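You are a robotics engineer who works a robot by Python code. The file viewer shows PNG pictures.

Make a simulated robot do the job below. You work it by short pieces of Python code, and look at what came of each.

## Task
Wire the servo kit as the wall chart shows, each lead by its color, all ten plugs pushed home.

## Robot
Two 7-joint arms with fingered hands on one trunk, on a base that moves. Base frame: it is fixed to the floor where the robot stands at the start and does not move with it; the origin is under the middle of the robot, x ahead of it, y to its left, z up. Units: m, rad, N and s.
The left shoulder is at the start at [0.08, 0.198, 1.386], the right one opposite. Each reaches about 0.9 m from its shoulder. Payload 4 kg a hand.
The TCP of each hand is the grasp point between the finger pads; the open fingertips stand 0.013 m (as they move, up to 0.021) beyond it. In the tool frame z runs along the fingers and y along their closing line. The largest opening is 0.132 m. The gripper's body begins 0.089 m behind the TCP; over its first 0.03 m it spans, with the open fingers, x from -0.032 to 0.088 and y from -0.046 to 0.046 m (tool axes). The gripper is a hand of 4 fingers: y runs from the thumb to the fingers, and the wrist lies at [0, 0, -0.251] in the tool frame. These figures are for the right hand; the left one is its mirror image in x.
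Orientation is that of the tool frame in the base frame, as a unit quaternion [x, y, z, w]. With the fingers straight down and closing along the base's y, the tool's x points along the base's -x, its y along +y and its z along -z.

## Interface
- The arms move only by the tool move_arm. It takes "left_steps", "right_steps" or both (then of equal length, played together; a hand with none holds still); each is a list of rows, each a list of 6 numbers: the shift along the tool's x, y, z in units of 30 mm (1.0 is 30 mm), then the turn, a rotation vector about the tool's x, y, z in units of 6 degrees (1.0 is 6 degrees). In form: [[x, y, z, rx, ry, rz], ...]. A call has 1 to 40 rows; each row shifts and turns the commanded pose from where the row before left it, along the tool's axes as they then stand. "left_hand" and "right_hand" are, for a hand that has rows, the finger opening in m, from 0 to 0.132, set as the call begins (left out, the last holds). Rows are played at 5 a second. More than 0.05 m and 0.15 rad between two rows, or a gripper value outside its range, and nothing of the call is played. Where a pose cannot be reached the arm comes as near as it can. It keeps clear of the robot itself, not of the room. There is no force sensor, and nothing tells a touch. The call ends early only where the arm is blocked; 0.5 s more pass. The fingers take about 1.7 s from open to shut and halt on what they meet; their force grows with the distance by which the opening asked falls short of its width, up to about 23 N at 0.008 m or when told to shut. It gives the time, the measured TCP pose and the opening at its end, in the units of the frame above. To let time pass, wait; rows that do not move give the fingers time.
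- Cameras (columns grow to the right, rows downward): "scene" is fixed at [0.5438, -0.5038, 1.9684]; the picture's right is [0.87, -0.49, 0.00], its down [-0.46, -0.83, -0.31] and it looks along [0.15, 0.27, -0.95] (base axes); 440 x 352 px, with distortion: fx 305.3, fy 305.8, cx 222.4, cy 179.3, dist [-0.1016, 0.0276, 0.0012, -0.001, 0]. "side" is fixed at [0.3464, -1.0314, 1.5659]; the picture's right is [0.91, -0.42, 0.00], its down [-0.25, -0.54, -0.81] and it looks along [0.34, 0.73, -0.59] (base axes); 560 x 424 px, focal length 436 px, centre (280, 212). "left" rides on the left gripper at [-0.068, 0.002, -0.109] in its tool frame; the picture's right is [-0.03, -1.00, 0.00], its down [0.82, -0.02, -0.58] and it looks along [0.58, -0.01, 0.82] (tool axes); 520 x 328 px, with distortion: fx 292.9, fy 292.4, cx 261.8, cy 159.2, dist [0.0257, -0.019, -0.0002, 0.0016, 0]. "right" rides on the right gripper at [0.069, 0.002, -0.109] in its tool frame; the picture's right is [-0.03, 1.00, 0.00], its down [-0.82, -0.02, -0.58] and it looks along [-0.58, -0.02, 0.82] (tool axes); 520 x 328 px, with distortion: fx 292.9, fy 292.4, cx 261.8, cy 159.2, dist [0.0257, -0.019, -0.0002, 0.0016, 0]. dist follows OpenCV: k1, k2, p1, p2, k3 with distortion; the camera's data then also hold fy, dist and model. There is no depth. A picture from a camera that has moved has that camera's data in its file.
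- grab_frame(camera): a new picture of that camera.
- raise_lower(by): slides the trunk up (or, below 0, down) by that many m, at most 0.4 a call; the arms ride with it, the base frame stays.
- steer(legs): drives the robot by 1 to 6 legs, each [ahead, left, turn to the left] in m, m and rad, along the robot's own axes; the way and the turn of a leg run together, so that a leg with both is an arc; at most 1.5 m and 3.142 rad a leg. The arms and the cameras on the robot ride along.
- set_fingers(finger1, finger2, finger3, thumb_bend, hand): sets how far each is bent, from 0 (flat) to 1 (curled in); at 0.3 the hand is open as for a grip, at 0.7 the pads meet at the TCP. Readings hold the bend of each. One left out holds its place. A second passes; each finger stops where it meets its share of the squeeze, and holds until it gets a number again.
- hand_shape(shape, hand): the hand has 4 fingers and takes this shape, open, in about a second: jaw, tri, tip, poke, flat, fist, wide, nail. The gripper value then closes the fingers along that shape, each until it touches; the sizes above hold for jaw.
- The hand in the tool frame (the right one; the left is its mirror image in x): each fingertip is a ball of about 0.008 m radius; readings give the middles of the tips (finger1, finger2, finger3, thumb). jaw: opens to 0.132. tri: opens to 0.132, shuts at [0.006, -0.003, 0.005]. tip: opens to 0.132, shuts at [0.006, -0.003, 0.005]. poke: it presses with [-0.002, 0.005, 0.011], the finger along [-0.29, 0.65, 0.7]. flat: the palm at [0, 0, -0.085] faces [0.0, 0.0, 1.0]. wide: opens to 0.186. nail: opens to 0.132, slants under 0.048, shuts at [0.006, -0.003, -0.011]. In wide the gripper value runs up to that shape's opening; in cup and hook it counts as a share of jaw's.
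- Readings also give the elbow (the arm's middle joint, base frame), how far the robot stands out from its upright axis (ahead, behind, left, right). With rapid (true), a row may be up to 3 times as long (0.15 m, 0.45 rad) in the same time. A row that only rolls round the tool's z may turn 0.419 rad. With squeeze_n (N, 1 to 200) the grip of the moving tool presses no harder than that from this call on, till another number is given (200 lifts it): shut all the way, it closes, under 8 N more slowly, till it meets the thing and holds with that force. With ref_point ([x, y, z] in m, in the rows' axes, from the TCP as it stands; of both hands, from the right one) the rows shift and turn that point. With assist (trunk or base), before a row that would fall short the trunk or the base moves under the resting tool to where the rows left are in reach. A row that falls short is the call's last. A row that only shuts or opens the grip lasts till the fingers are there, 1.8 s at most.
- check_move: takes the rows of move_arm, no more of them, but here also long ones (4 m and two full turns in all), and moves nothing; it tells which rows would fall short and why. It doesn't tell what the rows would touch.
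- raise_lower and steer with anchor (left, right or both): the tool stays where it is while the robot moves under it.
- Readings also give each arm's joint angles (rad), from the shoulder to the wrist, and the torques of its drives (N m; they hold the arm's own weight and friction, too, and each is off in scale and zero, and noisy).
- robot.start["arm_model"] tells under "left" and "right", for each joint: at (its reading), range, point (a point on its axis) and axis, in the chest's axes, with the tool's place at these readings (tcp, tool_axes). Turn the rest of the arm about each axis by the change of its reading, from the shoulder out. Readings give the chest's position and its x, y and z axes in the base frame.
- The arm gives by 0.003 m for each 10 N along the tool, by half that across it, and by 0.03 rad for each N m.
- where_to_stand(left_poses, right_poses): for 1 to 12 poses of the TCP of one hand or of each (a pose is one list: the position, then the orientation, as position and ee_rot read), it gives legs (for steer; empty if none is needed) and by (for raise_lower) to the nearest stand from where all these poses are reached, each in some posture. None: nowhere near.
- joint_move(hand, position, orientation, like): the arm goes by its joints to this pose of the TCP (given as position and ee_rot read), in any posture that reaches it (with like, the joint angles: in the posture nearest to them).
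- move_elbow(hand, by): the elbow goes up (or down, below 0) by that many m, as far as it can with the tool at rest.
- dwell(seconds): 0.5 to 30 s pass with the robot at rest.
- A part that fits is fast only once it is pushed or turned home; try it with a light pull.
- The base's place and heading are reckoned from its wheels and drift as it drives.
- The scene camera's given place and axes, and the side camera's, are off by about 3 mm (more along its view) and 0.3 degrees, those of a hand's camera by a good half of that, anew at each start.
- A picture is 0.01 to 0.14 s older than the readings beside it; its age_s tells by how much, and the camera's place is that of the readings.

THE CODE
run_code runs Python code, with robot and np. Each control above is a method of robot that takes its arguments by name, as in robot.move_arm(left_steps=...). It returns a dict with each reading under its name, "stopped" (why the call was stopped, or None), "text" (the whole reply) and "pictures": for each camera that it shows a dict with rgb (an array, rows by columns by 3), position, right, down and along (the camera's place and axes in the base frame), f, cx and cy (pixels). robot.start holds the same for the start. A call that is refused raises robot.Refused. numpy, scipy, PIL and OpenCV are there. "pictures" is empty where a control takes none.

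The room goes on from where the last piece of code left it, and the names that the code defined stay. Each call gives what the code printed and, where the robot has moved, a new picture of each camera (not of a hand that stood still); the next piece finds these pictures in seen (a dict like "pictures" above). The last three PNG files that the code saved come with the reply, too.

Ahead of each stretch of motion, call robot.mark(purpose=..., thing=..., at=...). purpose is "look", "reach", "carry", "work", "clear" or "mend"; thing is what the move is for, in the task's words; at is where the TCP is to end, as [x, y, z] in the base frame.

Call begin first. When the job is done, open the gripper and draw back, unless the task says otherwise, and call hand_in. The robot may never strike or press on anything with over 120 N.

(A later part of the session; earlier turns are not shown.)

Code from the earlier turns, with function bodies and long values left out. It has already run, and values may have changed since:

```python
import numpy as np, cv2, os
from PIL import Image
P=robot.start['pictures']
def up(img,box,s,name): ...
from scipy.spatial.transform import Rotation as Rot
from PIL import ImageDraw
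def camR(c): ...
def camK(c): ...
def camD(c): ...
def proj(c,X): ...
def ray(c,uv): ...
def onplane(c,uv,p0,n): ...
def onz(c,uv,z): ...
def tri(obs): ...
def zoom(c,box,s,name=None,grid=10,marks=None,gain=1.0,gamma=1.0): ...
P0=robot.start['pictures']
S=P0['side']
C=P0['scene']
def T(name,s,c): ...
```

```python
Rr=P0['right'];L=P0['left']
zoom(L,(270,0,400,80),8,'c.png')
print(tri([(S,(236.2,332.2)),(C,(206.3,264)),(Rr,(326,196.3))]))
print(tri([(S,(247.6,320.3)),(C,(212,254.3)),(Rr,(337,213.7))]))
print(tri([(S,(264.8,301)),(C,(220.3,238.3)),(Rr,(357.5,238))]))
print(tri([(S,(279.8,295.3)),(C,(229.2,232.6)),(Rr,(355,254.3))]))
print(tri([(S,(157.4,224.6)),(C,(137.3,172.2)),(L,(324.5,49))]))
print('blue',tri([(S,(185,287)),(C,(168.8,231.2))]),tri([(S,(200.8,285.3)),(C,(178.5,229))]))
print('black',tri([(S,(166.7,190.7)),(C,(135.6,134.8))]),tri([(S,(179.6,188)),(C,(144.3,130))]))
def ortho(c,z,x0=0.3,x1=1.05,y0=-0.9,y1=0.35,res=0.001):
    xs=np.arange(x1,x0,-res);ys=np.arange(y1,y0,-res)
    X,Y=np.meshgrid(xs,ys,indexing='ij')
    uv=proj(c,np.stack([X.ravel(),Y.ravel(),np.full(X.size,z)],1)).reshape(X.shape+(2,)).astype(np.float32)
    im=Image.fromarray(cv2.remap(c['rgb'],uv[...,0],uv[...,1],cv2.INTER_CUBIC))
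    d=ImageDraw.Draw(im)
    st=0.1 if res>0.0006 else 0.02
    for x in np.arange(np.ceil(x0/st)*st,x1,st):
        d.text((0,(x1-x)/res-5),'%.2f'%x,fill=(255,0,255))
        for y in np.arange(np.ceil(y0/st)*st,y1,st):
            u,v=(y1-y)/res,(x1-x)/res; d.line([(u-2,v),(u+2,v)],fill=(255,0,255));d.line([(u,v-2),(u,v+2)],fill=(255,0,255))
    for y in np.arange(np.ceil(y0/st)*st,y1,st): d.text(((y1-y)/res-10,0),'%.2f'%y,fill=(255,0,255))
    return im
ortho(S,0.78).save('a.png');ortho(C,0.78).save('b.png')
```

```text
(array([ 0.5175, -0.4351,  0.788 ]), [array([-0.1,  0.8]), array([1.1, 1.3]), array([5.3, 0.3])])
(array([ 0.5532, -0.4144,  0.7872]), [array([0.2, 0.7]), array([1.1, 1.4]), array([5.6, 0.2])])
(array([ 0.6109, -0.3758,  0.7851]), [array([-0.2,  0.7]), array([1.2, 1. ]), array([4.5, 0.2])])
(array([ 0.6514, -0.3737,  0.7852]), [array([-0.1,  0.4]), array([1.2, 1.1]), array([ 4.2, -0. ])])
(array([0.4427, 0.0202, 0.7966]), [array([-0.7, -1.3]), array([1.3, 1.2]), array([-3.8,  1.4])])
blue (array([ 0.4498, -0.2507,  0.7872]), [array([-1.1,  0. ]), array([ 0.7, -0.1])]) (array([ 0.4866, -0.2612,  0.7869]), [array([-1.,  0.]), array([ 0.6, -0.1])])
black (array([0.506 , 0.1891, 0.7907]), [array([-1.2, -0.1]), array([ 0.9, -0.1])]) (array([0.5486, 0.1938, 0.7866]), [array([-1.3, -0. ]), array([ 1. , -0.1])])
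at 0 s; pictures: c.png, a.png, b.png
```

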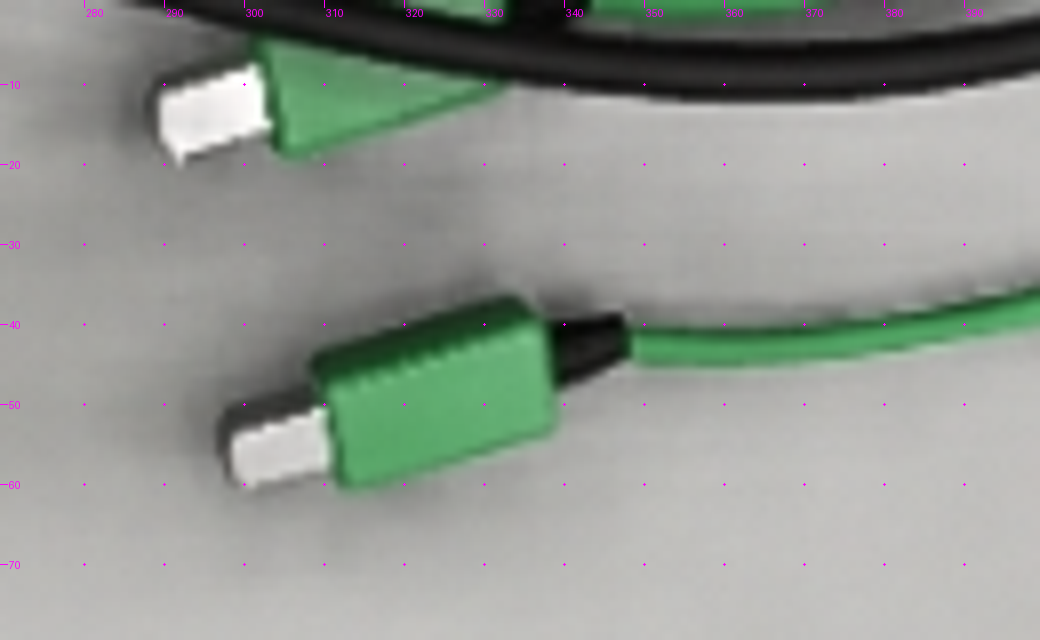

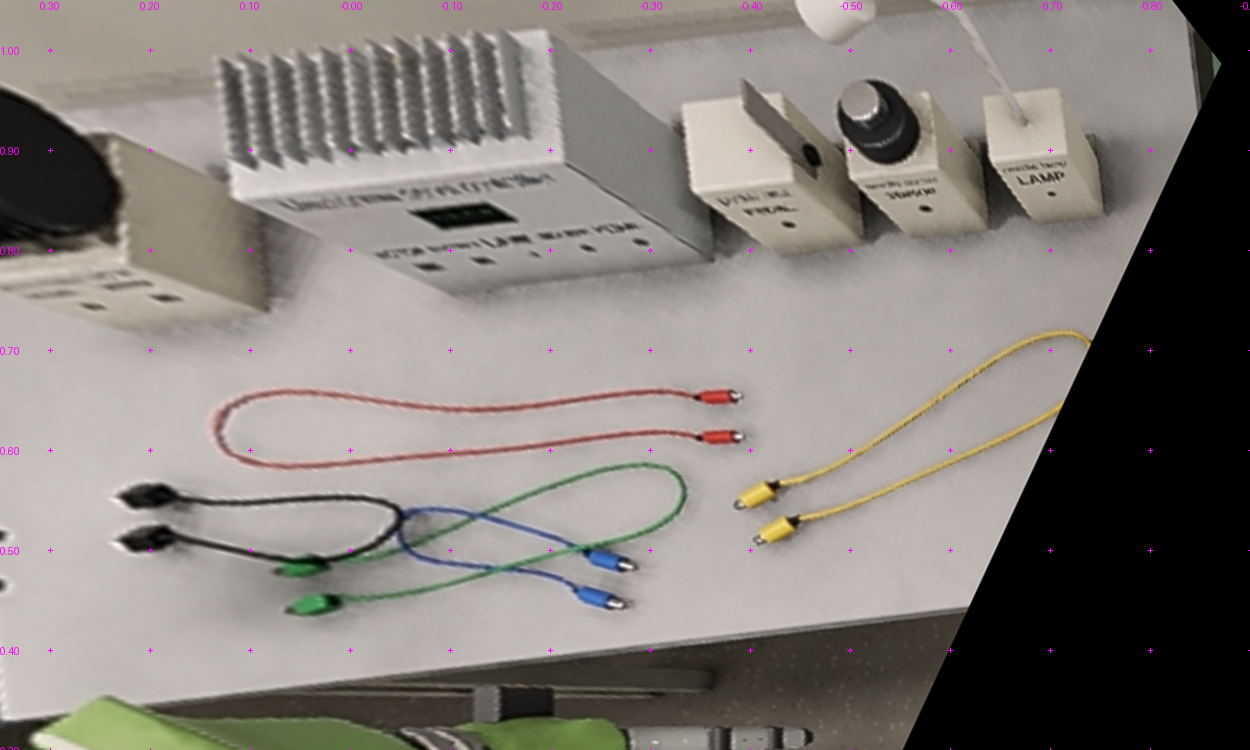

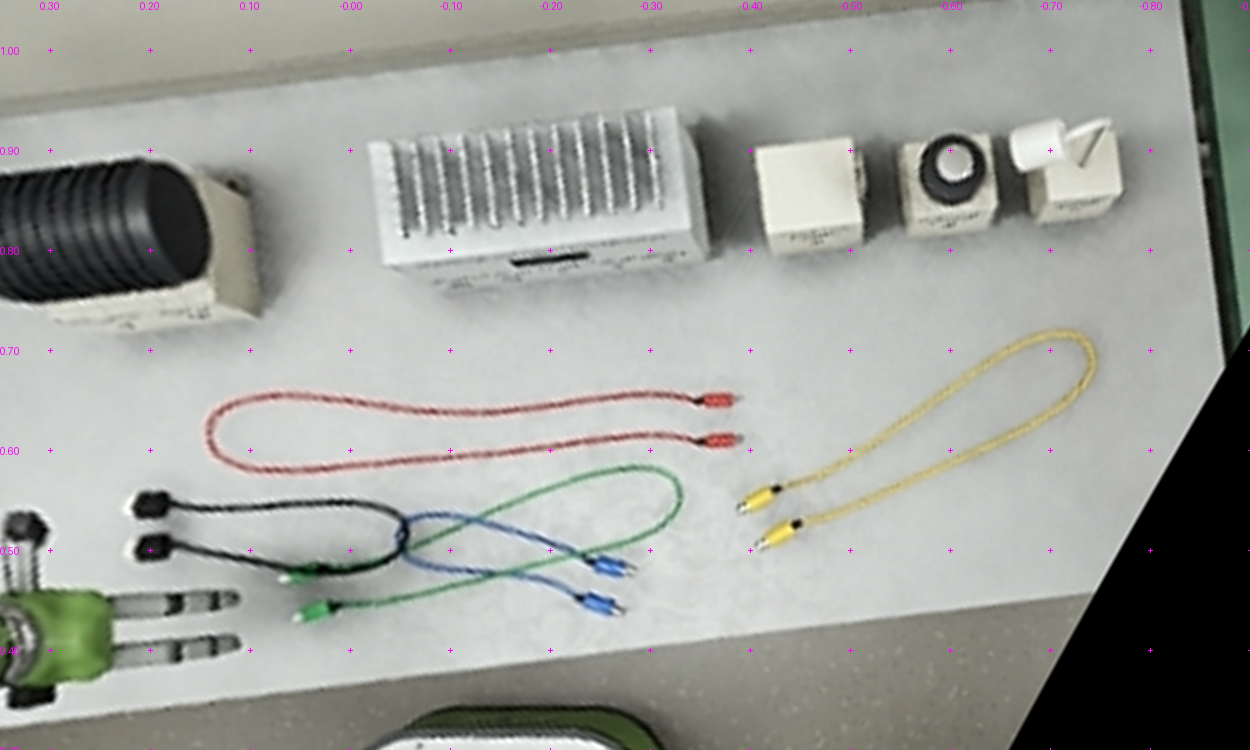

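```python
yawB=np.radians(6.0)
nB=np.array([np.cos(yawB),np.sin(yawB),0]); tB=np.array([-np.sin(yawB),np.cos(yawB),0])
# bottom front corners on z=0.775 from both cameras
for nm,s,c in [('motFR',(245,193),(194,130)),('ctrlFR',(327.8,277),(260.5,213)),('pedFR',(368,317.5),(284,245.5)),('senFR',(406.5,357.5),(307,273)),('lampFR',(450.5,401.5),(327.5,299.5))]:
    a=onz(S,s,0.775);b=onz(C,c,0.775);print(nm,a,b,a@nB,b@nB)
for nm,s in [('motFL',(224.5,174)),('ctrlFL',(272.5,223.5)),('pedFL',(343,295)),('senFL',(381,331.5)),('lampFL',(424.3,372))]:
    a=onz(S,s,0.775);print(nm,a,a@nB)
sockS={'mL':(228.4,167.8),'mR':(237.8,177.2),'cMOT':(278.2,216.6),'cENC':(287.9,226.1),'cLAMP':(297.8,235.7),'cSEN':(308.5,246.4),'cPED':(319.9,257.5),'ped':(355.9,292.6),'sen':(395.7,331.6),'lamp':(440.2,375.2)}
sock0={k:onplane(S,v,nB*0.749,nB) for k,v in sockS.items()}
for k,v in sock0.items(): print(k,v,v@tB)
# rectified view of the fronts
def wallview(c,d,t0,t1,z0,z1,res):
    ts=np.arange(t1,t0,-res);zs=np.arange(z1,z0,-res)
    Z,Tt=np.meshgrid(zs,ts,indexing='ij')
    X=nB*d+Tt.ravel()[:,None]*tB+Z.ravel()[:,None]*np.array([0,0,1.])
    uv=proj(c,X).reshape(Z.shape+(2,)).astype(np.float32)
    return Image.fromarray(cv2.remap(c['rgb'],uv[...,0],uv[...,1],cv2.INTER_CUBIC))
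wallview(S,0.749,-0.5,0.2,0.76,0.95,0.0005).save('a.png')
AM=robot.start['arm_model']
def fk(hand,q,full=False):
    m=AM[hand];Tm=np.eye(4);pts=[]
    for i in range(7):
        a=np.array(m['axis'][i]);a/=np.linalg.norm(a);p=np.array(m['point'][i])
        pts.append(Tm[:3,:3]@p+Tm[:3,3])
        R=Rot.from_rotvec(a*(q[i]-m['at'][i])).as_matrix();Ti=np.eye(4);Ti[:3,:3]=R;Ti[:3,3]=p-R@p
        Tm=Tm@Ti
    p=Tm[:3,:3]@np.array(m['tcp'])+Tm[:3,3];R=Tm[:3,:3]@np.array(m['tool_axes']).T
    return (p,R,np.array(pts)) if full else (p,R)
def toolR(hand,yaw,tilt):
    # plug direction yaw; fingers lean forward by tilt; camera behind the plug
    f=np.array([np.cos(yaw),np.sin(yaw),0]);u=np.array([0,0,1.])
    z=f*np.sin(tilt)-u*np.cos(tilt); back=-f*np.cos(tilt)-u*np.sin(tilt)
    x=back if hand=='right' else -back
    return np.stack([x,np.cross(z,x),z],1)
def pose7(p,R): return list(map(float,p))+list(map(float,Rot.from_matrix(R).as_quat()))
th=np.radians(30);d=np.radians
rp=[pose7([0.611,-0.376,0.785],toolR('right',d(-88),th)),pose7([0.45,-0.25,0.785],toolR('right',d(-105),th)),pose7([0.5175,-0.435,0.785],toolR('right',d(120),th)),pose7([0.553,-0.414,0.785],toolR('right',d(120),th))]+[pose7(sock0[k],toolR('right',yawB,th)) for k in ['cLAMP','cPED','ped','lamp']]
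lp=[pose7([0.506,0.19,0.785],toolR('left',d(90),th)),pose7([0.443,0.02,0.785],toolR('left',d(105),th))]+[pose7(sock0[k],toolR('left',yawB,th)) for k in ['mL','cENC']]
print(robot.where_to_stand(right_poses=rp)['text'])
print(robot.where_to_stand(left_poses=lp)['text'])
print(robot.where_to_stand(left_poses=lp,right_poses=rp)['text'])
```

```text
motFR [0.7417 0.0905 0.775 ] [0.735  0.0947 0.775 ] 0.7470577849875032 0.7408571444336286
ctrlFR [ 0.7935 -0.3588  0.775 ] [ 0.7975 -0.3596  0.775 ] 0.7516368714248286 0.755579507580212
pedFR [ 0.8117 -0.5122  0.775 ] [ 0.8112 -0.514   0.775 ] 0.7537492450449106 0.7530276919619046
senFR [ 0.8243 -0.6363  0.775 ] [ 0.8328 -0.6453  0.775 ] 0.7532952034069952 0.7608309871246451
lampFR [ 0.8388 -0.7517  0.775 ] [ 0.8478 -0.7651  0.775 ] 0.7556067291119103 0.7631316159644386
motFL [0.72   0.2319 0.775 ] 0.7403437256063358
ctrlFL [ 0.7566 -0.0958  0.775 ] 0.7424667704436868
pedFL [ 0.7962 -0.428   0.775 ] 0.7470509370147519
senFL [ 0.8154 -0.5578  0.775 ] 0.7526701095128295
lampFL [ 0.8355 -0.6796  0.775 ] 0.75989677573717
mL [0.7306 0.2145 0.8066] 0.13693751636993315
mR [0.7381 0.1428 0.8071] 0.06487240321959886
cMOT [ 0.7655 -0.1173  0.8124] -0.19665952030143985
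cENC [ 0.771  -0.1701  0.8133] -0.2498023856073942
cLAMP [ 0.7763 -0.2209  0.8145] -0.3008671646352024
cSEN [ 0.7818 -0.2726  0.8147] -0.35284154480154845
cPED [ 0.7872 -0.3242  0.8158] -0.4047498446416469
ped [ 0.8023 -0.4676  0.8188] -0.5489454484809051
sen [ 0.816  -0.5986  0.821 ] -0.6806029258928986
lamp [ 0.8287 -0.7192  0.8231] -0.8019004818916123
legs: [[0.3, -0.225, 0.0]]
by: 0.0
legs: [[0.225, -0.075, 0.0]]
by: -0.1
legs: [[0.3, -0.3, 0.0]]
by: 0.0
at 0 s; pictures: scene, side, a.png
```

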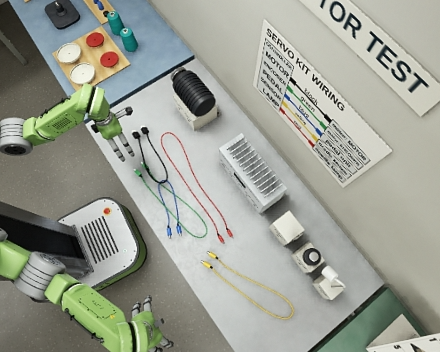

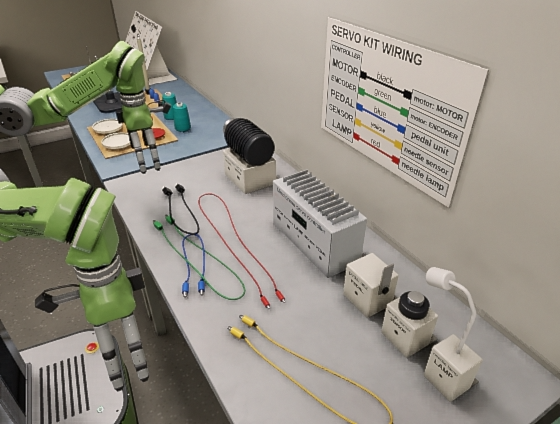

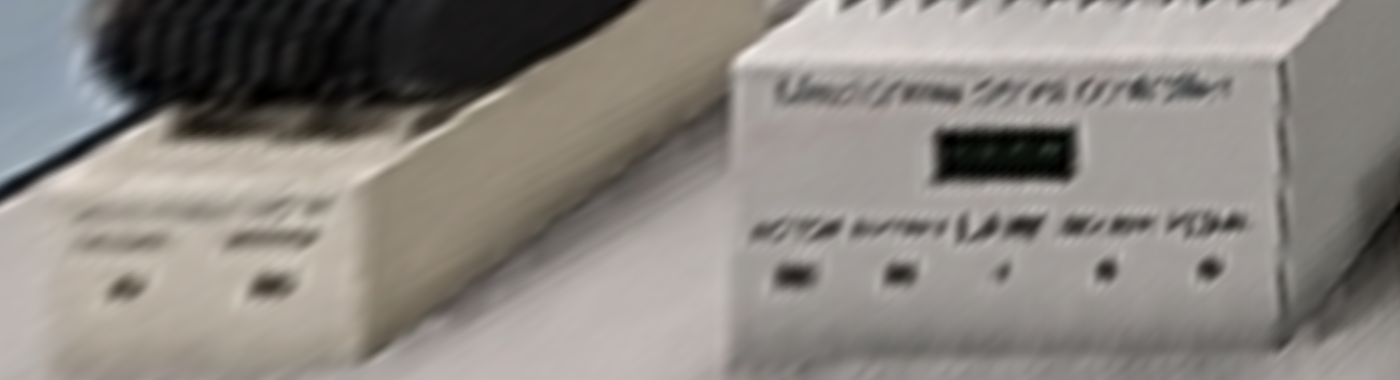

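```python
from scipy.optimize import least_squares
pts=np.array([onz(S,v,0.817) for v in sockS.values()]); print(pts); a=np.polyfit(pts[:,1],pts[:,0],1); print(np.degrees(np.arctan(-a[0])),pts[:,0]-np.polyval(a,pts[:,1]))
yawB=np.arctan(-a[0]); nB=np.array([np.cos(yawB),np.sin(yawB),0]); tB=np.array([-np.sin(yawB),np.cos(yawB),0])
sock0=dict(zip(sockS.keys(),pts))
_AX={h:np.array([np.array(a)/np.linalg.norm(a) for a in AM[h]['axis']]) for h in AM}
def rod(a,t):
    K=np.array([[0,-a[2],a[1]],[a[2],0,-a[0]],[-a[1],a[0],0]]);return np.eye(3)+np.sin(t)*K+(1-np.cos(t))*K@K
def fkJ(hand,q):
    m=AM[hand];R=np.eye(3);t=np.zeros(3);ps=[];axs=[]
    for i in range(7):
        a=_AX[hand][i];p=np.array(m['point'][i]);ps.append(R@p+t);axs.append(R@a)
        Ri=rod(a,q[i]-m['at'][i]);t=R@(p-Ri@p)+t;R=R@Ri
    p=R@np.array(m['tcp'])+t;Rt=R@np.array(m['tool_axes']).T
    ps=np.array(ps);axs=np.array(axs)
    return p,Rt,np.vstack([np.cross(axs,p-ps).T,axs.T]),ps
def ik(hand,p,R,q0,it=60):
    rg=np.array(AM[hand]['range']);q=np.array(q0,float);mid=rg.mean(1);hw=(rg[:,1]-rg[:,0])/2
    for k in range(it):
        pp,RR,J,ps=fkJ(hand,q)
        e=np.r_[p-pp,0.3*Rot.from_matrix(R@RR.T).as_rotvec()];J=J.copy();J[3:]*=0.3
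        Jp=J.T@np.linalg.inv(J@J.T+1e-4*np.eye(6))
        u=(q-mid)/hw;g=-0.3*u**5 if k<it-8 else 0*u
        dq=Jp@e+(np.eye(7)-np.linalg.pinv(J)@J)@g
        dq*=min(1,0.3/(np.abs(dq).max()+1e-9));q=np.clip(q+dq,rg[:,0],rg[:,1])
    pp,RR,J,ps=fkJ(hand,q);J[3:]*=0.3
    err=np.linalg.norm(np.r_[p-pp,0.3*Rot.from_matrix(R@RR.T).as_rotvec()])
    return q,err,np.minimum(q-rg[:,0],rg[:,1]-q).min(),np.linalg.svd(J)[1][-1],ps
def tochest(st,p,R):
    x,y,h,z=st;Rc=Rot.from_euler('z',h).as_matrix();return Rc.T@(np.array(p)-[x,y,z]),Rc.T@R
def evalstand(hand,st,poses,q0,verbose=True):
    out=[]
    for nm,p,R in poses:
        pc,Rc=tochest(st,p,R);q,e,m,s,ps=ik(hand,pc,Rc,q0);out.append((e,m,s))
        if verbose: print('  %-6s'%nm,np.round(q,2),'err %.3f marg %.2f sv %.3f'%(e,m,s),'elbow z %.2f'%(ps[3][2]+st[3]))
    return np.array(out)
RP=[('red',[0.611,-0.376,0.785],toolR('right',d(-88),th)),('red2',[0.651,-0.376,0.785],toolR('right',d(-88),th)),('blue',[0.45,-0.25,0.785],toolR('right',d(-105),th)),('yel',[0.5175,-0.435,0.785],toolR('right',d(120),th))]+[(k,sock0[k]-0.016*nB,toolR('right',yawB,th)) for k in ['cLAMP','cPED','ped','lamp']]
LP=[('black',[0.506,0.19,0.785],toolR('left',d(90),th)),('green',[0.443,0.02,0.785],toolR('left',d(105),th))]+[(k,sock0[k]-0.016*nB,toolR('left',yawB,th)) for k in ['mL','cENC']]
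qR=np.array(robot.start['right_joint angles']);qL=np.array(robot.start['left_joint angles'])
for st in [(0.2,-0.25,0.12,1.386),(0.2,-0.25,0.12,1.25),(0.15,-0.25,0.12,1.2)]:
    print(st);evalstand('right',st,RP,qR)
qL2=qL.copy();qL2[6]+=np.pi
for st in [(0.2,-0.25,0.12,1.3),(0.15,-0.1,0.12,1.25)]:
    print(st);evalstand('left',st,LP,qL2)
```

```text
[[ 0.7253  0.1975  0.817 ]
 [ 0.733   0.1275  0.817 ]
 [ 0.7629 -0.1229  0.817 ]
 [ 0.7689 -0.1744  0.817 ]
 [ 0.7749 -0.2236  0.817 ]
 [ 0.7804 -0.275   0.817 ]
 [ 0.7865 -0.3254  0.817 ]
 [ 0.8034 -0.4663  0.817 ]
 [ 0.8186 -0.5962  0.817 ]
 [ 0.8327 -0.7167  0.817 ]]
6.715830480021196 [ 0.0003 -0.0003  0.0001  0.      0.0003 -0.0003 -0.0001  0.0001  0.     -0.    ]
(0.2, -0.25, 0.12, 1.386)
  red    [-0.43  0.04  0.02  1.46  1.89  2.22  2.83] err 0.000 marg 0.17 sv 0.107 elbow z 1.05
  red2   [-0.37  0.16  0.02  1.32  1.93  2.14  2.84] err 0.000 marg 0.16 sv 0.106 elbow z 1.06
  blue   [-0.92  0.13 -0.16  1.56  1.79  2.76  3.  ] err 0.060 marg 0.00 sv 0.050 elbow z 1.05
  yel    [ 0.49 -0.43  0.65  1.22  2.6   2.34 -1.74] err 0.000 marg 0.26 sv 0.100 elbow z 1.08
  cLAMP  [-0.41  0.04  0.2   1.36  2.55  1.32  1.67] err 0.000 marg 0.31 sv 0.122 elbow z 1.06
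  cPED   [-0.15 -0.03  0.15  1.5   2.7   1.3   1.38] err 0.000 marg 0.16 sv 0.118 elbow z 1.06
  ped    [0.25 0.04 0.05 1.53 2.86 1.32 0.93] err 0.018 marg 0.00 sv 0.121 elbow z 1.05
  lamp   [ 0.77  0.53 -0.07  1.02  2.86  1.33  0.32] err 0.114 marg 0.00 sv 0.092 elbow z 1.11
(0.2, -0.25, 0.12, 1.25)
  red    [-0.43 -0.5   1.15  1.08  1.62  2.56  2.49] err 0.000 marg 0.30 sv 0.095 elbow z 0.99
  red2   [-0.37 -0.33  1.06  0.99  1.65  2.51  2.48] err 0.000 marg 0.36 sv 0.103 elbow z 0.99
  blue   [-0.92 -0.65  1.54  0.67  1.64  2.86  3.  ] err 0.030 marg 0.00 sv 0.086 elbow z 1.04
  yel    [ 0.49 -0.89  1.48  1.03  2.34  2.7  -1.96] err 0.000 marg 0.16 sv 0.078 elbow z 1.02
  cLAMP  [-0.41 -0.03  0.44  1.59  2.37  1.82  1.37] err 0.000 marg 0.50 sv 0.119 elbow z 0.94
  cPED   [-0.15 -0.08  0.36  1.75  2.49  1.83  1.13] err 0.000 marg 0.37 sv 0.113 elbow z 0.93
  ped    [0.25 0.01 0.23 1.8  2.68 1.86 0.76] err 0.000 marg 0.19 sv 0.113 elbow z 0.93
  lamp   [0.77 0.48 0.02 1.39 2.86 1.82 0.28] err 0.025 marg 0.00 sv 0.129 elbow z 0.97
(0.15, -0.25, 0.12, 1.2)
  red    [-0.36 -0.38  1.33  0.83  1.58  2.59  2.38] err 0.000 marg 0.28 sv 0.098 elbow z 0.98
  red2   [-0.32 -0.19  1.22  0.73  1.63  2.52  2.4 ] err 0.000 marg 0.35 sv 0.107 elbow z 0.98
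  blue   [-0.48  0.51 -0.12  2.3  -2.86  2.86 -3.  ] err 0.612 marg 0.00 sv 0.047 elbow z 0.91
  yel    [ 0.44 -0.76  1.66  0.77  2.24  2.85 -2.01] err 0.006 marg 0.00 sv 0.075 elbow z 1.00
  cLAMP  [-0.35  0.1   0.53  1.44  2.35  1.92  1.26] err 0.000 marg 0.51 sv 0.122 elbow z 0.92
  cPED   [-0.11  0.06  0.48  1.58  2.45  1.95  1.04] err 0.000 marg 0.41 sv 0.115 elbow z 0.91
  ped    [0.23 0.16 0.33 1.65 2.61 1.98 0.72] err 0.000 marg 0.26 sv 0.115 elbow z 0.90
  lamp   [0.71 0.64 0.04 1.26 2.86 1.85 0.33] err 0.010 marg 0.00 sv 0.116 elbow z 0.96
(0.2, -0.25, 0.12, 1.3)
  black  [ 0.28 -0.29  0.18  1.91  2.04  1.92  2.06] err 0.000 marg 0.63 sv 0.103 elbow z 0.97
  green  [-0.38 -0.58  0.45  1.87  1.6   2.59  2.47] err 0.000 marg 0.28 sv 0.065 elbow z 0.99
  mL     [0.48 0.16 0.06 1.66 2.86 1.68 0.6 ] err 0.001 marg 0.00 sv 0.128 elbow z 0.98
  cENC   [-0.5   0.12  0.15  1.59  2.39  1.67  1.54] err 0.000 marg 0.47 sv 0.126 elbow z 0.98
(0.15, -0.1, 0.12, 1.25)
  black  [-0.26 -0.5   0.79  1.56  1.68  2.41  2.2 ] err 0.000 marg 0.45 sv 0.088 elbow z 0.95
  green  [-0.77 -0.67  1.39  0.91  1.55  2.8   2.72] err 0.000 marg 0.06 sv 0.084 elbow z 1.02
  mL     [0.07 0.12 0.14 1.77 2.6  1.83 0.93] err 0.000 marg 0.26 sv 0.116 elbow z 0.93
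  cENC   [-0.73  0.52  0.14  1.17  2.28  1.71  1.76] err 0.000 marg 0.59 sv 0.112 elbow z 0.99
at 0 s; pictures: none, as the robot has not moved
```

```python
def sk(h,k,back=0.016): return (k,sock0[k]-back*nB,toolR(h,yawB,th))
LP=[('black',[0.506,0.19,0.785],toolR('left',d(90),th)),('green',[0.443,0.02,0.785],toolR('left',d(105),th)),('greenup',[0.443,0.02,0.85],toolR('left',d(105),th))]+[sk('left',k) for k in ['mL','cENC']]+[sk('left','mL',0.1)]
res=[]
for x in [0.1,0.15,0.2]:
  for y in [-0.25,-0.2,-0.15,-0.1]:
    for h in [0,0.117]:
      for z in [1.386,1.34,1.3,1.26]:
        o=evalstand('left',(x,y,h,z),LP,qL2,False)
        if o[:,0].max()<0.002: res.append((round(o[:,1].min(),2),round(o[:,2].min(),3),x,y,h,z))
res.sort(reverse=True);print(*res[:15],sep='\n')
```

```text
(np.float64(0.1), np.float64(0.081), 0.1, -0.2, 0.117, 1.26)
(np.float64(0.1), np.float64(0.068), 0.15, -0.1, 0.117, 1.34)
(np.float64(0.1), np.float64(0.065), 0.1, -0.1, 0.117, 1.3)
(np.float64(0.09), np.float64(0.087), 0.1, -0.15, 0.117, 1.3)
(np.float64(0.09), np.float64(0.084), 0.1, -0.15, 0, 1.3)
(np.float64(0.09), np.float64(0.069), 0.1, -0.1, 0, 1.34)
(np.float64(0.09), np.float64(0.038), 0.1, -0.1, 0.117, 1.34)
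(np.float64(0.08), np.float64(0.078), 0.1, -0.2, 0, 1.26)
(np.float64(0.07), np.float64(0.085), 0.1, -0.1, 0, 1.3)
(np.float64(0.07), np.float64(0.08), 0.15, -0.15, 0.117, 1.3)
(np.float64(0.07), np.float64(0.066), 0.15, -0.1, 0, 1.34)
(np.float64(0.06), np.float64(0.075), 0.15, -0.25, 0.117, 1.26)
(np.float64(0.06), np.float64(0.071), 0.15, -0.25, 0, 1.26)
(np.float64(0.06), np.float64(0.067), 0.2, -0.25, 0.117, 1.26)
(np.float64(0.05), np.float64(0.077), 0.15, -0.2, 0.117, 1.3)
at 0 s; pictures: none, as the robot has not moved
```

```python
RP=[('red',[0.611,-0.376,0.785],toolR('right',d(-88),th)),('yel',[0.5175,-0.435,0.785],toolR('right',d(120),th))]+[sk('right',k) for k in ['cSEN','sen','lamp']]+[sk('right','lamp',0.1)]
qL3=qL.copy();qL3[6]=0
LP2=[('red',[0.651,-0.376,0.785],toolR('left',d(-88),th)),('blue',[0.45,-0.25,0.785],toolR('left',d(-110),th))]+[sk('left',k) for k in ['cLAMP','cPED','ped']]
res=[]
for x in [0.15,0.2,0.25]:
  for y in [-0.5,-0.45,-0.4,-0.35]:
    for h in [0,0.117]:
      for z in [1.34,1.3,1.26]:
        o=evalstand('right',(x,y,h,z),RP,qR,False);o2=evalstand('left',(x,y,h,z),LP2,qL3,False)
        if o[:,0].max()<0.002 and o2[:,0].max()<0.002: res.append((round(o[:,1].min(),2),round(o2[:,1].min(),2),round(o[:,2].min(),3),round(o2[:,2].min(),3),x,y,h,z))
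res.sort(key=lambda r:-min(r[0],r[1]));print(*res[:15],sep='\n')
zoom(L,(0,0,520,328),2,'a.png',grid=20,gamma=0.6);zoom(Rr,(0,0,520,328),2,'b.png',grid=20,gamma=0.6);zoom(S,(0,150,280,424),4,'c.png',grid=20,gamma=0.6)
```

```text
(np.float64(0.08), np.float64(0.11), np.float64(0.044), np.float64(0.077), 0.2, -0.5, 0, 1.26)
(np.float64(0.09), np.float64(0.08), np.float64(0.056), np.float64(0.079), 0.2, -0.5, 0.117, 1.26)
(np.float64(0.06), np.float64(0.06), np.float64(0.072), np.float64(0.074), 0.25, -0.5, 0.117, 1.26)
(np.float64(0.1), np.float64(0.05), np.float64(0.069), np.float64(0.07), 0.2, -0.45, 0, 1.26)
(np.float64(0.09), np.float64(0.05), np.float64(0.069), np.float64(0.065), 0.25, -0.45, 0.117, 1.26)
(np.float64(0.09), np.float64(0.03), np.float64(0.043), np.float64(0.085), 0.15, -0.5, 0.117, 1.26)
(np.float64(0.1), np.float64(0.03), np.float64(0.075), np.float64(0.072), 0.2, -0.45, 0.117, 1.26)
(np.float64(0.07), np.float64(0.01), np.float64(0.052), np.float64(0.078), 0.15, -0.45, 0, 1.26)
(np.float64(0.07), np.float64(0.01), np.float64(0.066), np.float64(0.052), 0.25, -0.4, 0, 1.26)
(np.float64(0.05), np.float64(0.0), np.float64(0.078), np.float64(0.062), 0.2, -0.4, 0, 1.26)
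(np.float64(0.05), np.float64(0.0), np.float64(0.061), np.float64(0.055), 0.25, -0.4, 0.117, 1.26)
at 0 s; pictures: a.png, b.png, c.png
```

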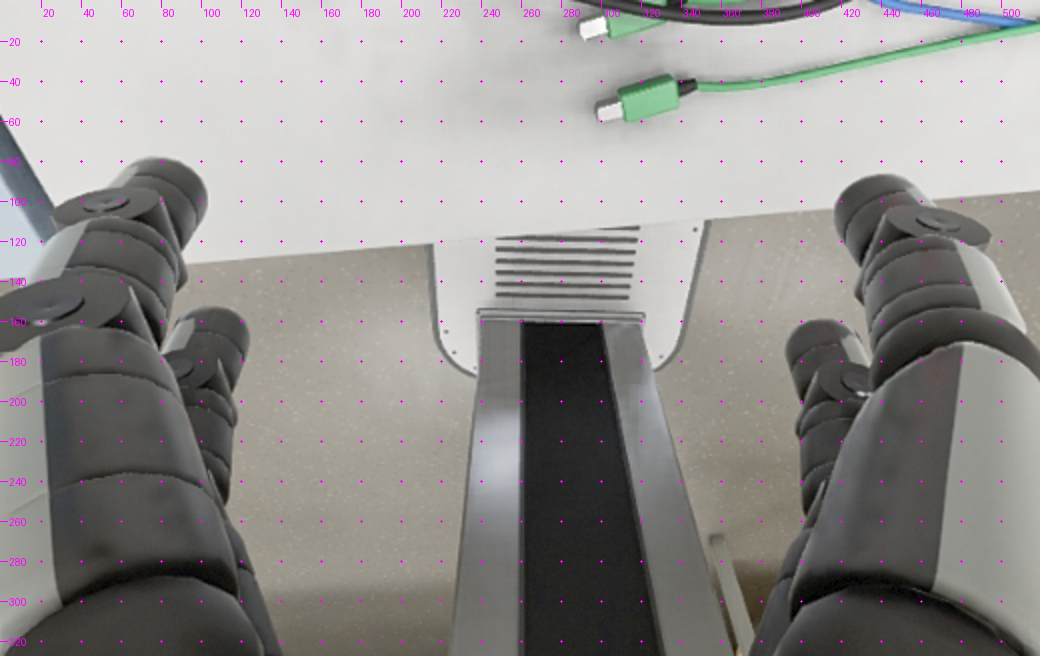

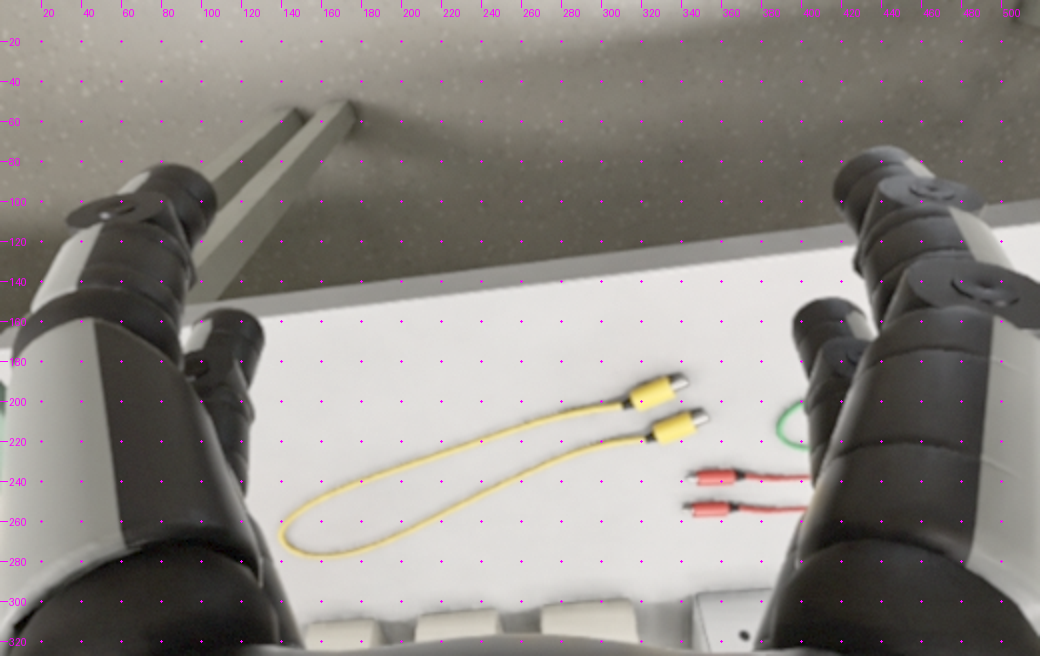

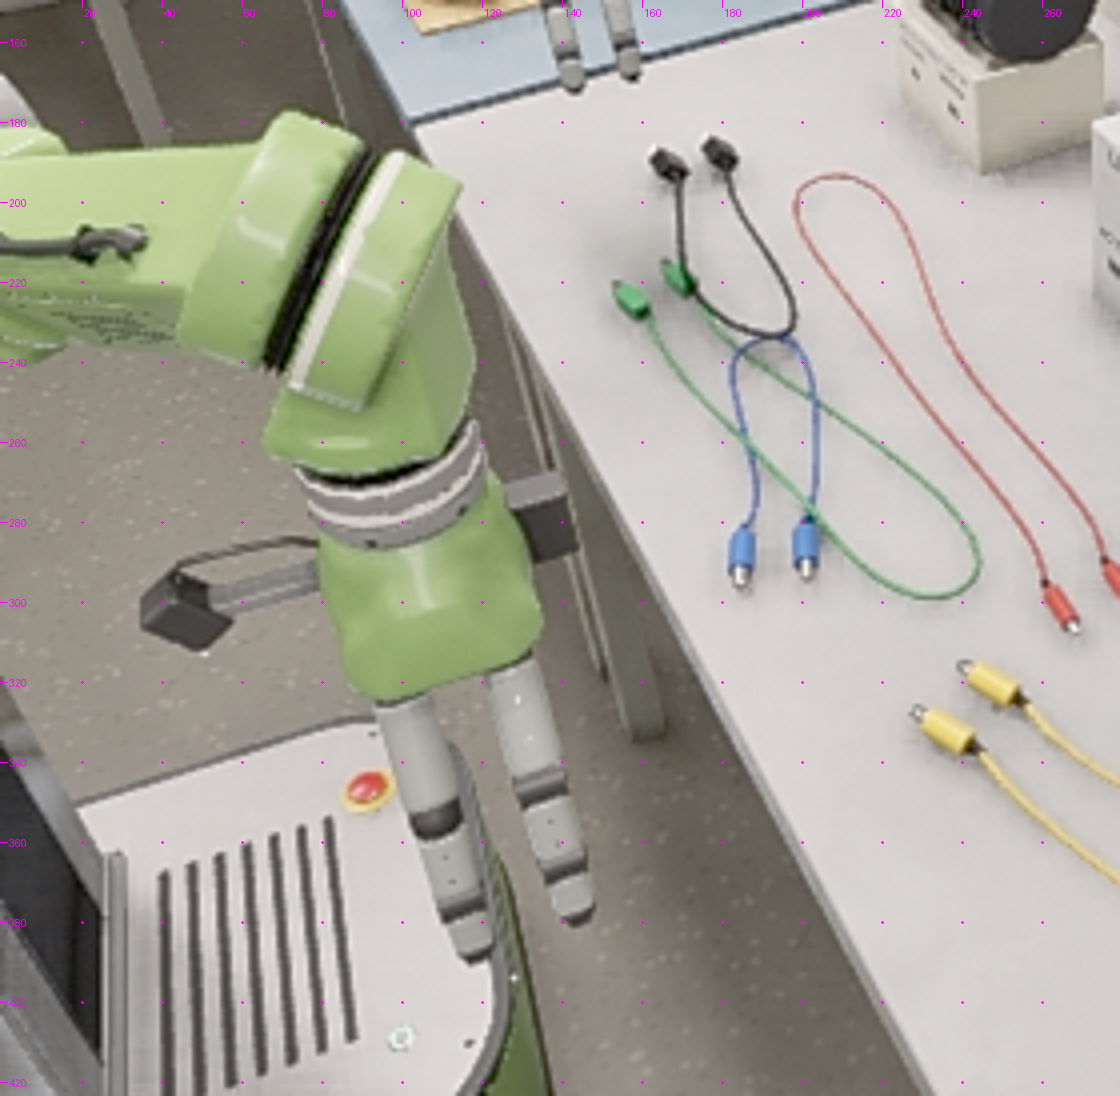

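```python
print('legs',onz(S,(160,333),0),onz(Rr,(172,52),0))
print('base',tri([(S,(91,347)),(C,(106.8,211))]),onz(C,(146,252),0.2))
from scipy.interpolate import CubicSpline, PchipInterpolator
from scipy.spatial.transform import RotationSpline, Slerp
LOG=[];last={'r':robot.start};cmd={}
def meas(h,r=None):
    r=r or last['r'];return np.array(r[h+'_position'],float),Rot.from_quat(r[h+'_ee_rot']).as_matrix()
def sync(h): cmd[h]=meas(h)
def keep(r,tag=''):
    last['r']=r;LOG.append((tag,r));return r
def rows_from(p,R,poses):
    rows=[]
    for p2,R2 in poses:
        rows.append([float(v) for v in np.r_[R.T@(p2-p)/0.03,Rot.from_matrix(R.T@R2).as_rotvec()/np.radians(6)]]);p,R=p2,R2
    return rows
def path(p0,R0,wps,v=0.03,w=0.11,nmin=2,ease=True):
    Ps=[np.array(p0)]+[np.array(a,float) for a,b in wps];Rs=[R0]+[b for a,b in wps]
    seg=[max(np.linalg.norm(Ps[i+1]-Ps[i])/v,Rot.from_matrix(Rs[i].T@Rs[i+1]).magnitude()/w,0.5) for i in range(len(wps))]
    t=np.r_[0,np.cumsum(seg)]
    fp=PchipInterpolator(t,np.array(Ps));fr=Slerp(t,Rot.from_matrix(np.array(Rs)))
    n=max(nmin,int(np.ceil(t[-1]))+(2 if ease and t[-1]>2 else 0))
    wgt=np.ones(n)
    if ease and n>=5: wgt[[0,-1]]=0.35;wgt[[1,-2]]=0.75
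    s=np.minimum(np.cumsum(wgt)/wgt.sum()*t[-1],t[-1])
    return [(fp(a),fr(a).as_matrix()) for a in s]
def report(h,r=None):
    r=r or last['r'];p,R=meas(h,r);pc,Rc=cmd[h]
    print(h,'t',r['clock'],'stop',r['stopped'],'p',p,'err mm',np.round((p-pc)*1e3,1),'rot err',np.round(Rot.from_matrix(R@Rc.T).as_rotvec(),4),'open',r[h+'_opening'],'q',r[h+'_joint angles'],'chest z',r['chest position'][2])
def go(h,wps,hand=None,v=0.03,w=0.11,nmin=2,pad=0,check=False,tag='',quiet=False,**kw):
    p,R=cmd[h];ps=path(p,R,wps,v,w,nmin);rows=rows_from(p,R,ps)+[[0.]*6]*pad
    if check:
        print(len(rows),'rows',robot.check_move(**{h+'_steps':rows})['text']);return
    a={h+'_steps':rows};a.update(kw)
    if hand is not None:a[h+'_hand']=float(hand)
    r=keep(robot.move_arm(**a),tag);cmd[h]=ps[-1]
    if not quiet or r['stopped']: report(h)
    return r
robot.mark(purpose='reach',thing='black lead, first plug',at=[0.549,0.19,0.785])
r=keep(robot.steer(legs=[[0.11,-0.14,0.0]]));print(r['text'])
r=keep(robot.raise_lower(by=-0.075))
r=keep(robot.hand_shape(shape='tip',hand='left'));print(r['text'])
```

```text
legs [0.3863 0.3103 0.    ] [ 0.5219 -0.858   0.    ]
base (array([0.1375, 0.1469, 0.2423]), [array([-0.9,  0. ]), array([ 0.5, -0.1])]) [ 0.2317 -0.1675  0.2   ]
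clock: 2.1
left_position: [0.5649, -0.0653, 0.9871]
left_ee_rot: [0.0, 1.0, 0.001, 0.0]
left_opening: 0.132
left_shape: jaw
left_bend: [0.3, 0.3, 0.3, 0.3]
left_fingertips: [[-0.0186, 0.0738, 0.0051], [0.0176, 0.074, 0.005], [0.0181, -0.0745, 0.0052], [-0.018, -0.0742, 0.0051]]
left_joint angles: [-0.311, -0.244, 1.019, 1.283, 1.855, 2.85, -2.546]
left_joint torques: [0.35, 9.71, 12.14, 6.84, -0.22, 0.16, 0.03]
left_elbow: [0.2873, 0.0255, 1.1282]
right_position: [0.4151, -0.6691, 0.984]
right_ee_rot: [-0.001, 1.0, 0.002, -0.002]
right_opening: 0.1321
right_shape: jaw
right_bend: [0.3, 0.3, 0.3, 0.3]
right_fingertips: [[0.0179, 0.0733, 0.0052], [-0.0175, 0.0739, 0.0051], [-0.018, -0.0745, 0.0049], [0.0189, -0.0735, 0.0052]]
right_joint angles: [0.977, -0.374, 1.349, 0.955, 2.155, 2.503, -0.394]
right_joint torques: [-0.15, 9.25, 13.52, 6.34, -0.11, 0.04, -0.06]
right_elbow: [0.2481, -0.4219, 1.1657]
trunk travel left (down, up): [-0.795, 0.045]
robot x, y, heading: [0.1108, -0.1441, 0.006]
stands out: [0.548, 0.275, 0.28, 0.611]
chest position: [0.1142, -0.144, 1.3854]
chest axes: [[1.0, 0.0014, -0.0026], [-0.0013, 1.0, 0.0023], [0.0026, -0.0023, 1.0]]
clock: 4.5
left_position: [0.5637, -0.0638, 0.9126]
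left_ee_rot: [0.0, 1.0, 0.001, 0.0]
left_opening: 0.132
left_shape: tip
left_bend: [0.3, 0.3, 0.3, 0.3]
left_fingertips: [[-0.0186, 0.0738, 0.0051], [0.0176, 0.074, 0.005], [0.0181, -0.0745, 0.0052], [-0.018, -0.0742, 0.0051]]
left_joint angles: [-0.311, -0.227, 0.984, 1.306, 1.836, 2.871, -2.566]
left_joint torques: [-0.43, 10.98, 11.78, 6.35, -0.2, 0.09, 0.14]
left_elbow: [0.2905, 0.027, 1.0526]
right_position: [0.4152, -0.6679, 0.9116]
right_ee_rot: [-0.001, 1.0, 0.001, -0.001]
right_opening: 0.1321
right_shape: jaw
right_bend: [0.3, 0.3, 0.3, 0.3]
right_fingertips: [[0.0179, 0.0733, 0.0052], [-0.0175, 0.0739, 0.0051], [-0.018, -0.0745, 0.0049], [0.0189, -0.0735, 0.0052]]
right_joint angles: [0.977, -0.367, 1.328, 0.97, 2.152, 2.508, -0.398]
right_joint torques: [0.15, 9.82, 13.51, 5.94, 0.06, -0.04, 0.08]
right_elbow: [0.2456, -0.4215, 1.0917]
trunk travel left (down, up): [-0.72, 0.12]
robot x, y, heading: [0.1107, -0.144, 0.006]
stands out: [0.547, 0.275, 0.282, 0.61]
chest position: [0.1128, -0.1421, 1.3124]
chest axes: [[1.0, 0.0014, -0.0015], [-0.0014, 1.0, 0.001], [0.0015, -0.001, 1.0]]
at 4 s; pictures: scene, right, left, side
```

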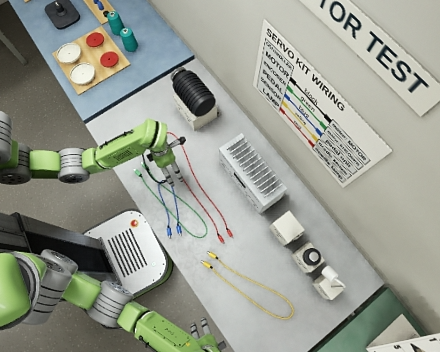

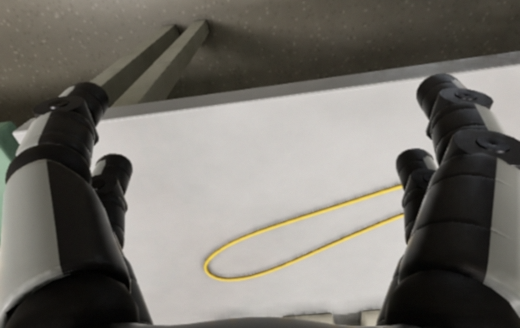

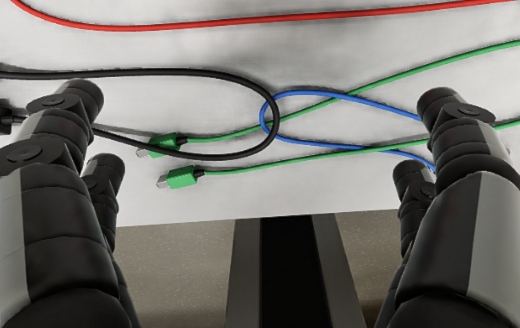

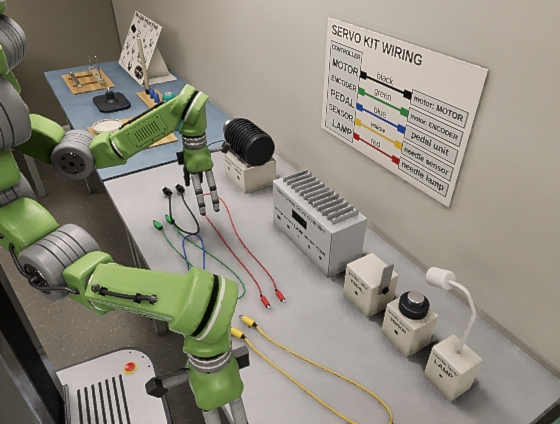

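```python
sync('left');sync('right')
def lean(h,yaw,ly,tilt):
    ax=np.array([np.sin(ly),-np.cos(ly),0]);return Rot.from_rotvec(ax*tilt).as_matrix()@toolR(h,yaw,0)
print(np.abs(lean('left',0.3,0.3,0.5)-toolR('left',0.3,0.5)).max())
p0=cmd['left'][0];p1=np.array([0.59,0.03,0.885])
wps=[(p0+(p1-p0)*s,lean('left',d(-180)+s*(np.pi+yawB),yawB,th*s)) for s in np.linspace(0,1,7)[1:]]
go('left',wps,w=0.135,check=True)
r=go('left',wps,w=0.135,hand=0.04,tag='look0')
print(r['left_fingertips'],r['left_bend'])
```

```text
2.220446049250313e-16
27 rows every row is in reach
left fingertips at the last pose, as now bent (base frame): [[0.584, -0.044, 0.872], [0.615, -0.04, 0.89], [0.598, 0.107, 0.889], [0.567, 0.103, 0.871]]
left t 10.8 stop None p [0.5883 0.0308 0.8841] err mm [-1.7  0.8 -0.9] rot err [ 0.0015 -0.0013  0.0013] open 0.0393 q [-0.143, -0.106, -0.031, 2.255, 2.374, 1.96, 1.15] chest z 1.3124
[[-0.018, 0.0285, 0.0043], [0.0178, 0.0283, 0.005], [0.018, -0.0276, 0.0051], [-0.0179, -0.0286, 0.0057]] [0.58, 0.58, 0.58, 0.58]
at 11 s; pictures: scene, left, side
```

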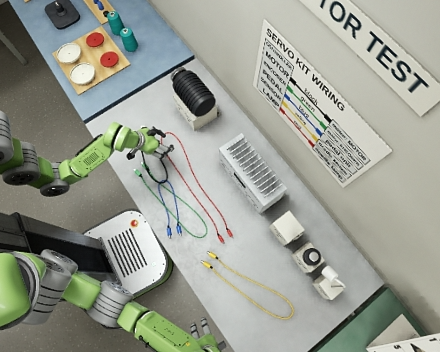

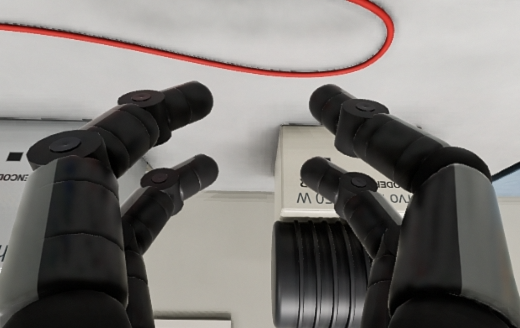

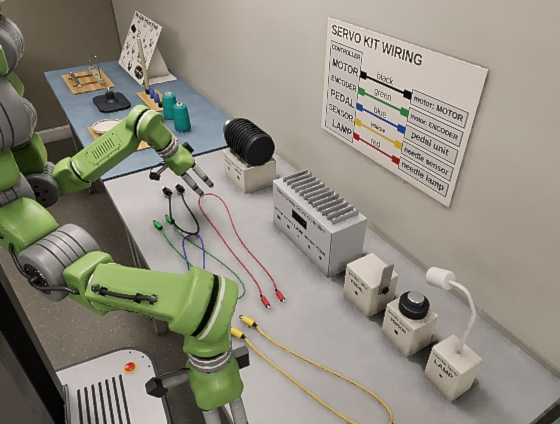

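```python
r=keep(robot.hand_shape(shape='wide',hand='left'));print(r['left_fingertips'],r['left_bend'],r['left_opening'])
r=keep(robot.set_fingers(finger2=0.595,finger3=0.595,hand='left'));print(r['left_fingertips'],r['left_bend'],r['left_opening'],r['left_shape'])
print(r['text'])
print('motor cap',tri([(S,(259,149.5)),(C,(204,106))]))
```

```text
[[-0.0182, 0.1008, -0.0128], [0.0179, 0.1006, -0.0116], [0.0181, -0.1003, -0.0119], [-0.0177, -0.0943, -0.0075]] [0.04, 0.04, 0.04, 0.33] 0.1492
[[-0.018, 0.1018, -0.0127], [0.0178, 0.0576, 0.01], [0.0181, -0.058, 0.0094], [-0.0183, -0.1009, -0.015]] [0.02, 0.39, 0.39, 0.0] 0.1878 fingers
clock: 13.1
left_position: [0.5886, 0.0308, 0.8841]
left_ee_rot: [0.964, 0.057, 0.259, -0.016]
left_opening: 0.1878
left_shape: fingers
left_bend: [0.02, 0.39, 0.39, 0.0]
left_fingertips: [[-0.018, 0.1018, -0.0127], [0.0178, 0.0576, 0.01], [0.0181, -0.058, 0.0094], [-0.0183, -0.1009, -0.015]]
left_joint angles: [-0.143, -0.106, -0.031, 2.255, 2.374, 1.96, 1.15]
left_joint torques: [-0.17, 6.68, 7.29, 6.6, -0.3, -0.25, 0.11]
left_elbow: [0.184, 0.0565, 0.9765]
right_position: [0.4154, -0.6678, 0.9115]
right_ee_rot: [-0.001, 1.0, 0.001, -0.001]
right_opening: 0.1321
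right_shape: jaw
right_bend: [0.3, 0.3, 0.3, 0.3]
right_fingertips: [[0.0179, 0.0733, 0.0052], [-0.0175, 0.0739, 0.0051], [-0.018, -0.0745, 0.0049], [0.0189, -0.0735, 0.0052]]
right_joint angles: [0.977, -0.365, 1.326, 0.97, 2.152, 2.506, -0.396]
right_joint torques: [-0.2, 10.13, 13.24, 6.45, -0.02, -0.07, -0.03]
right_elbow: [0.2456, -0.4215, 1.0917]
trunk travel left (down, up): [-0.722, 0.118]
robot x, y, heading: [0.1107, -0.144, 0.006]
stands out: [0.517, 0.275, 0.281, 0.61]
chest position: [0.1124, -0.1419, 1.3124]
chest axes: [[1.0, 0.0014, -0.0012], [-0.0014, 1.0, 0.0008], [0.0012, -0.0008, 1.0]]
motor cap (array([0.7965, 0.0969, 0.9189]), [array([-0.5,  0. ]), array([ 0.4, -0.1])])
at 13 s; pictures: scene, left, side
```

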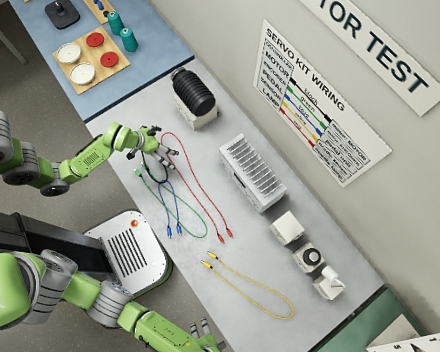

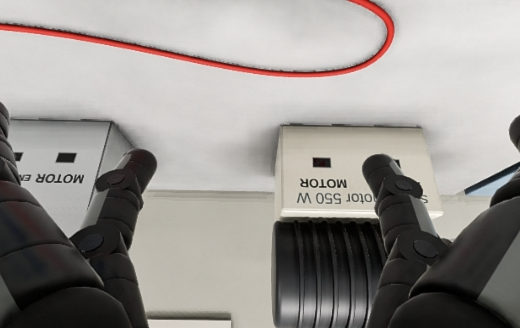

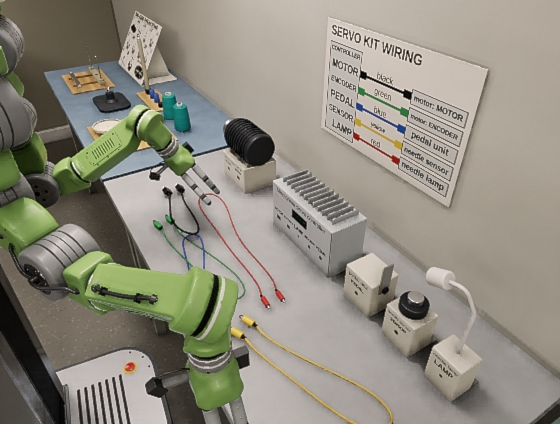

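```python
r=robot.grab_frame(camera='left');print(r['text'][:900]);keep(r,'look1')
V1=r['pictures']['left'];print({k:v for k,v in V1.items() if k!='rgb'})
def flipzoom(c,box,s,name,**kw):
    zoom(c,box,s,name,**kw)
zoom(V1,(0,110,130,200),8,'a.png');zoom(V1,(265,110,455,225),6,'b.png')
```

```text
taken
{'position': array([0.4757, 0.0157, 0.9443]), 'right': array([-0.138 ,  0.9903, -0.0132]), 'down': array([0.4119, 0.0695, 0.9085]), 'along': array([ 0.9008,  0.1199, -0.4175]), 'f': 292.9, 'cx': 261.8, 'cy': 159.2, 'fy': 292.4, 'dist': array([ 0.0257, -0.019 , -0.0002,  0.0016,  0.    ]), 'model': 'radial', 'age_s': 0.039}
at 13 s; pictures: a.png, b.png
```

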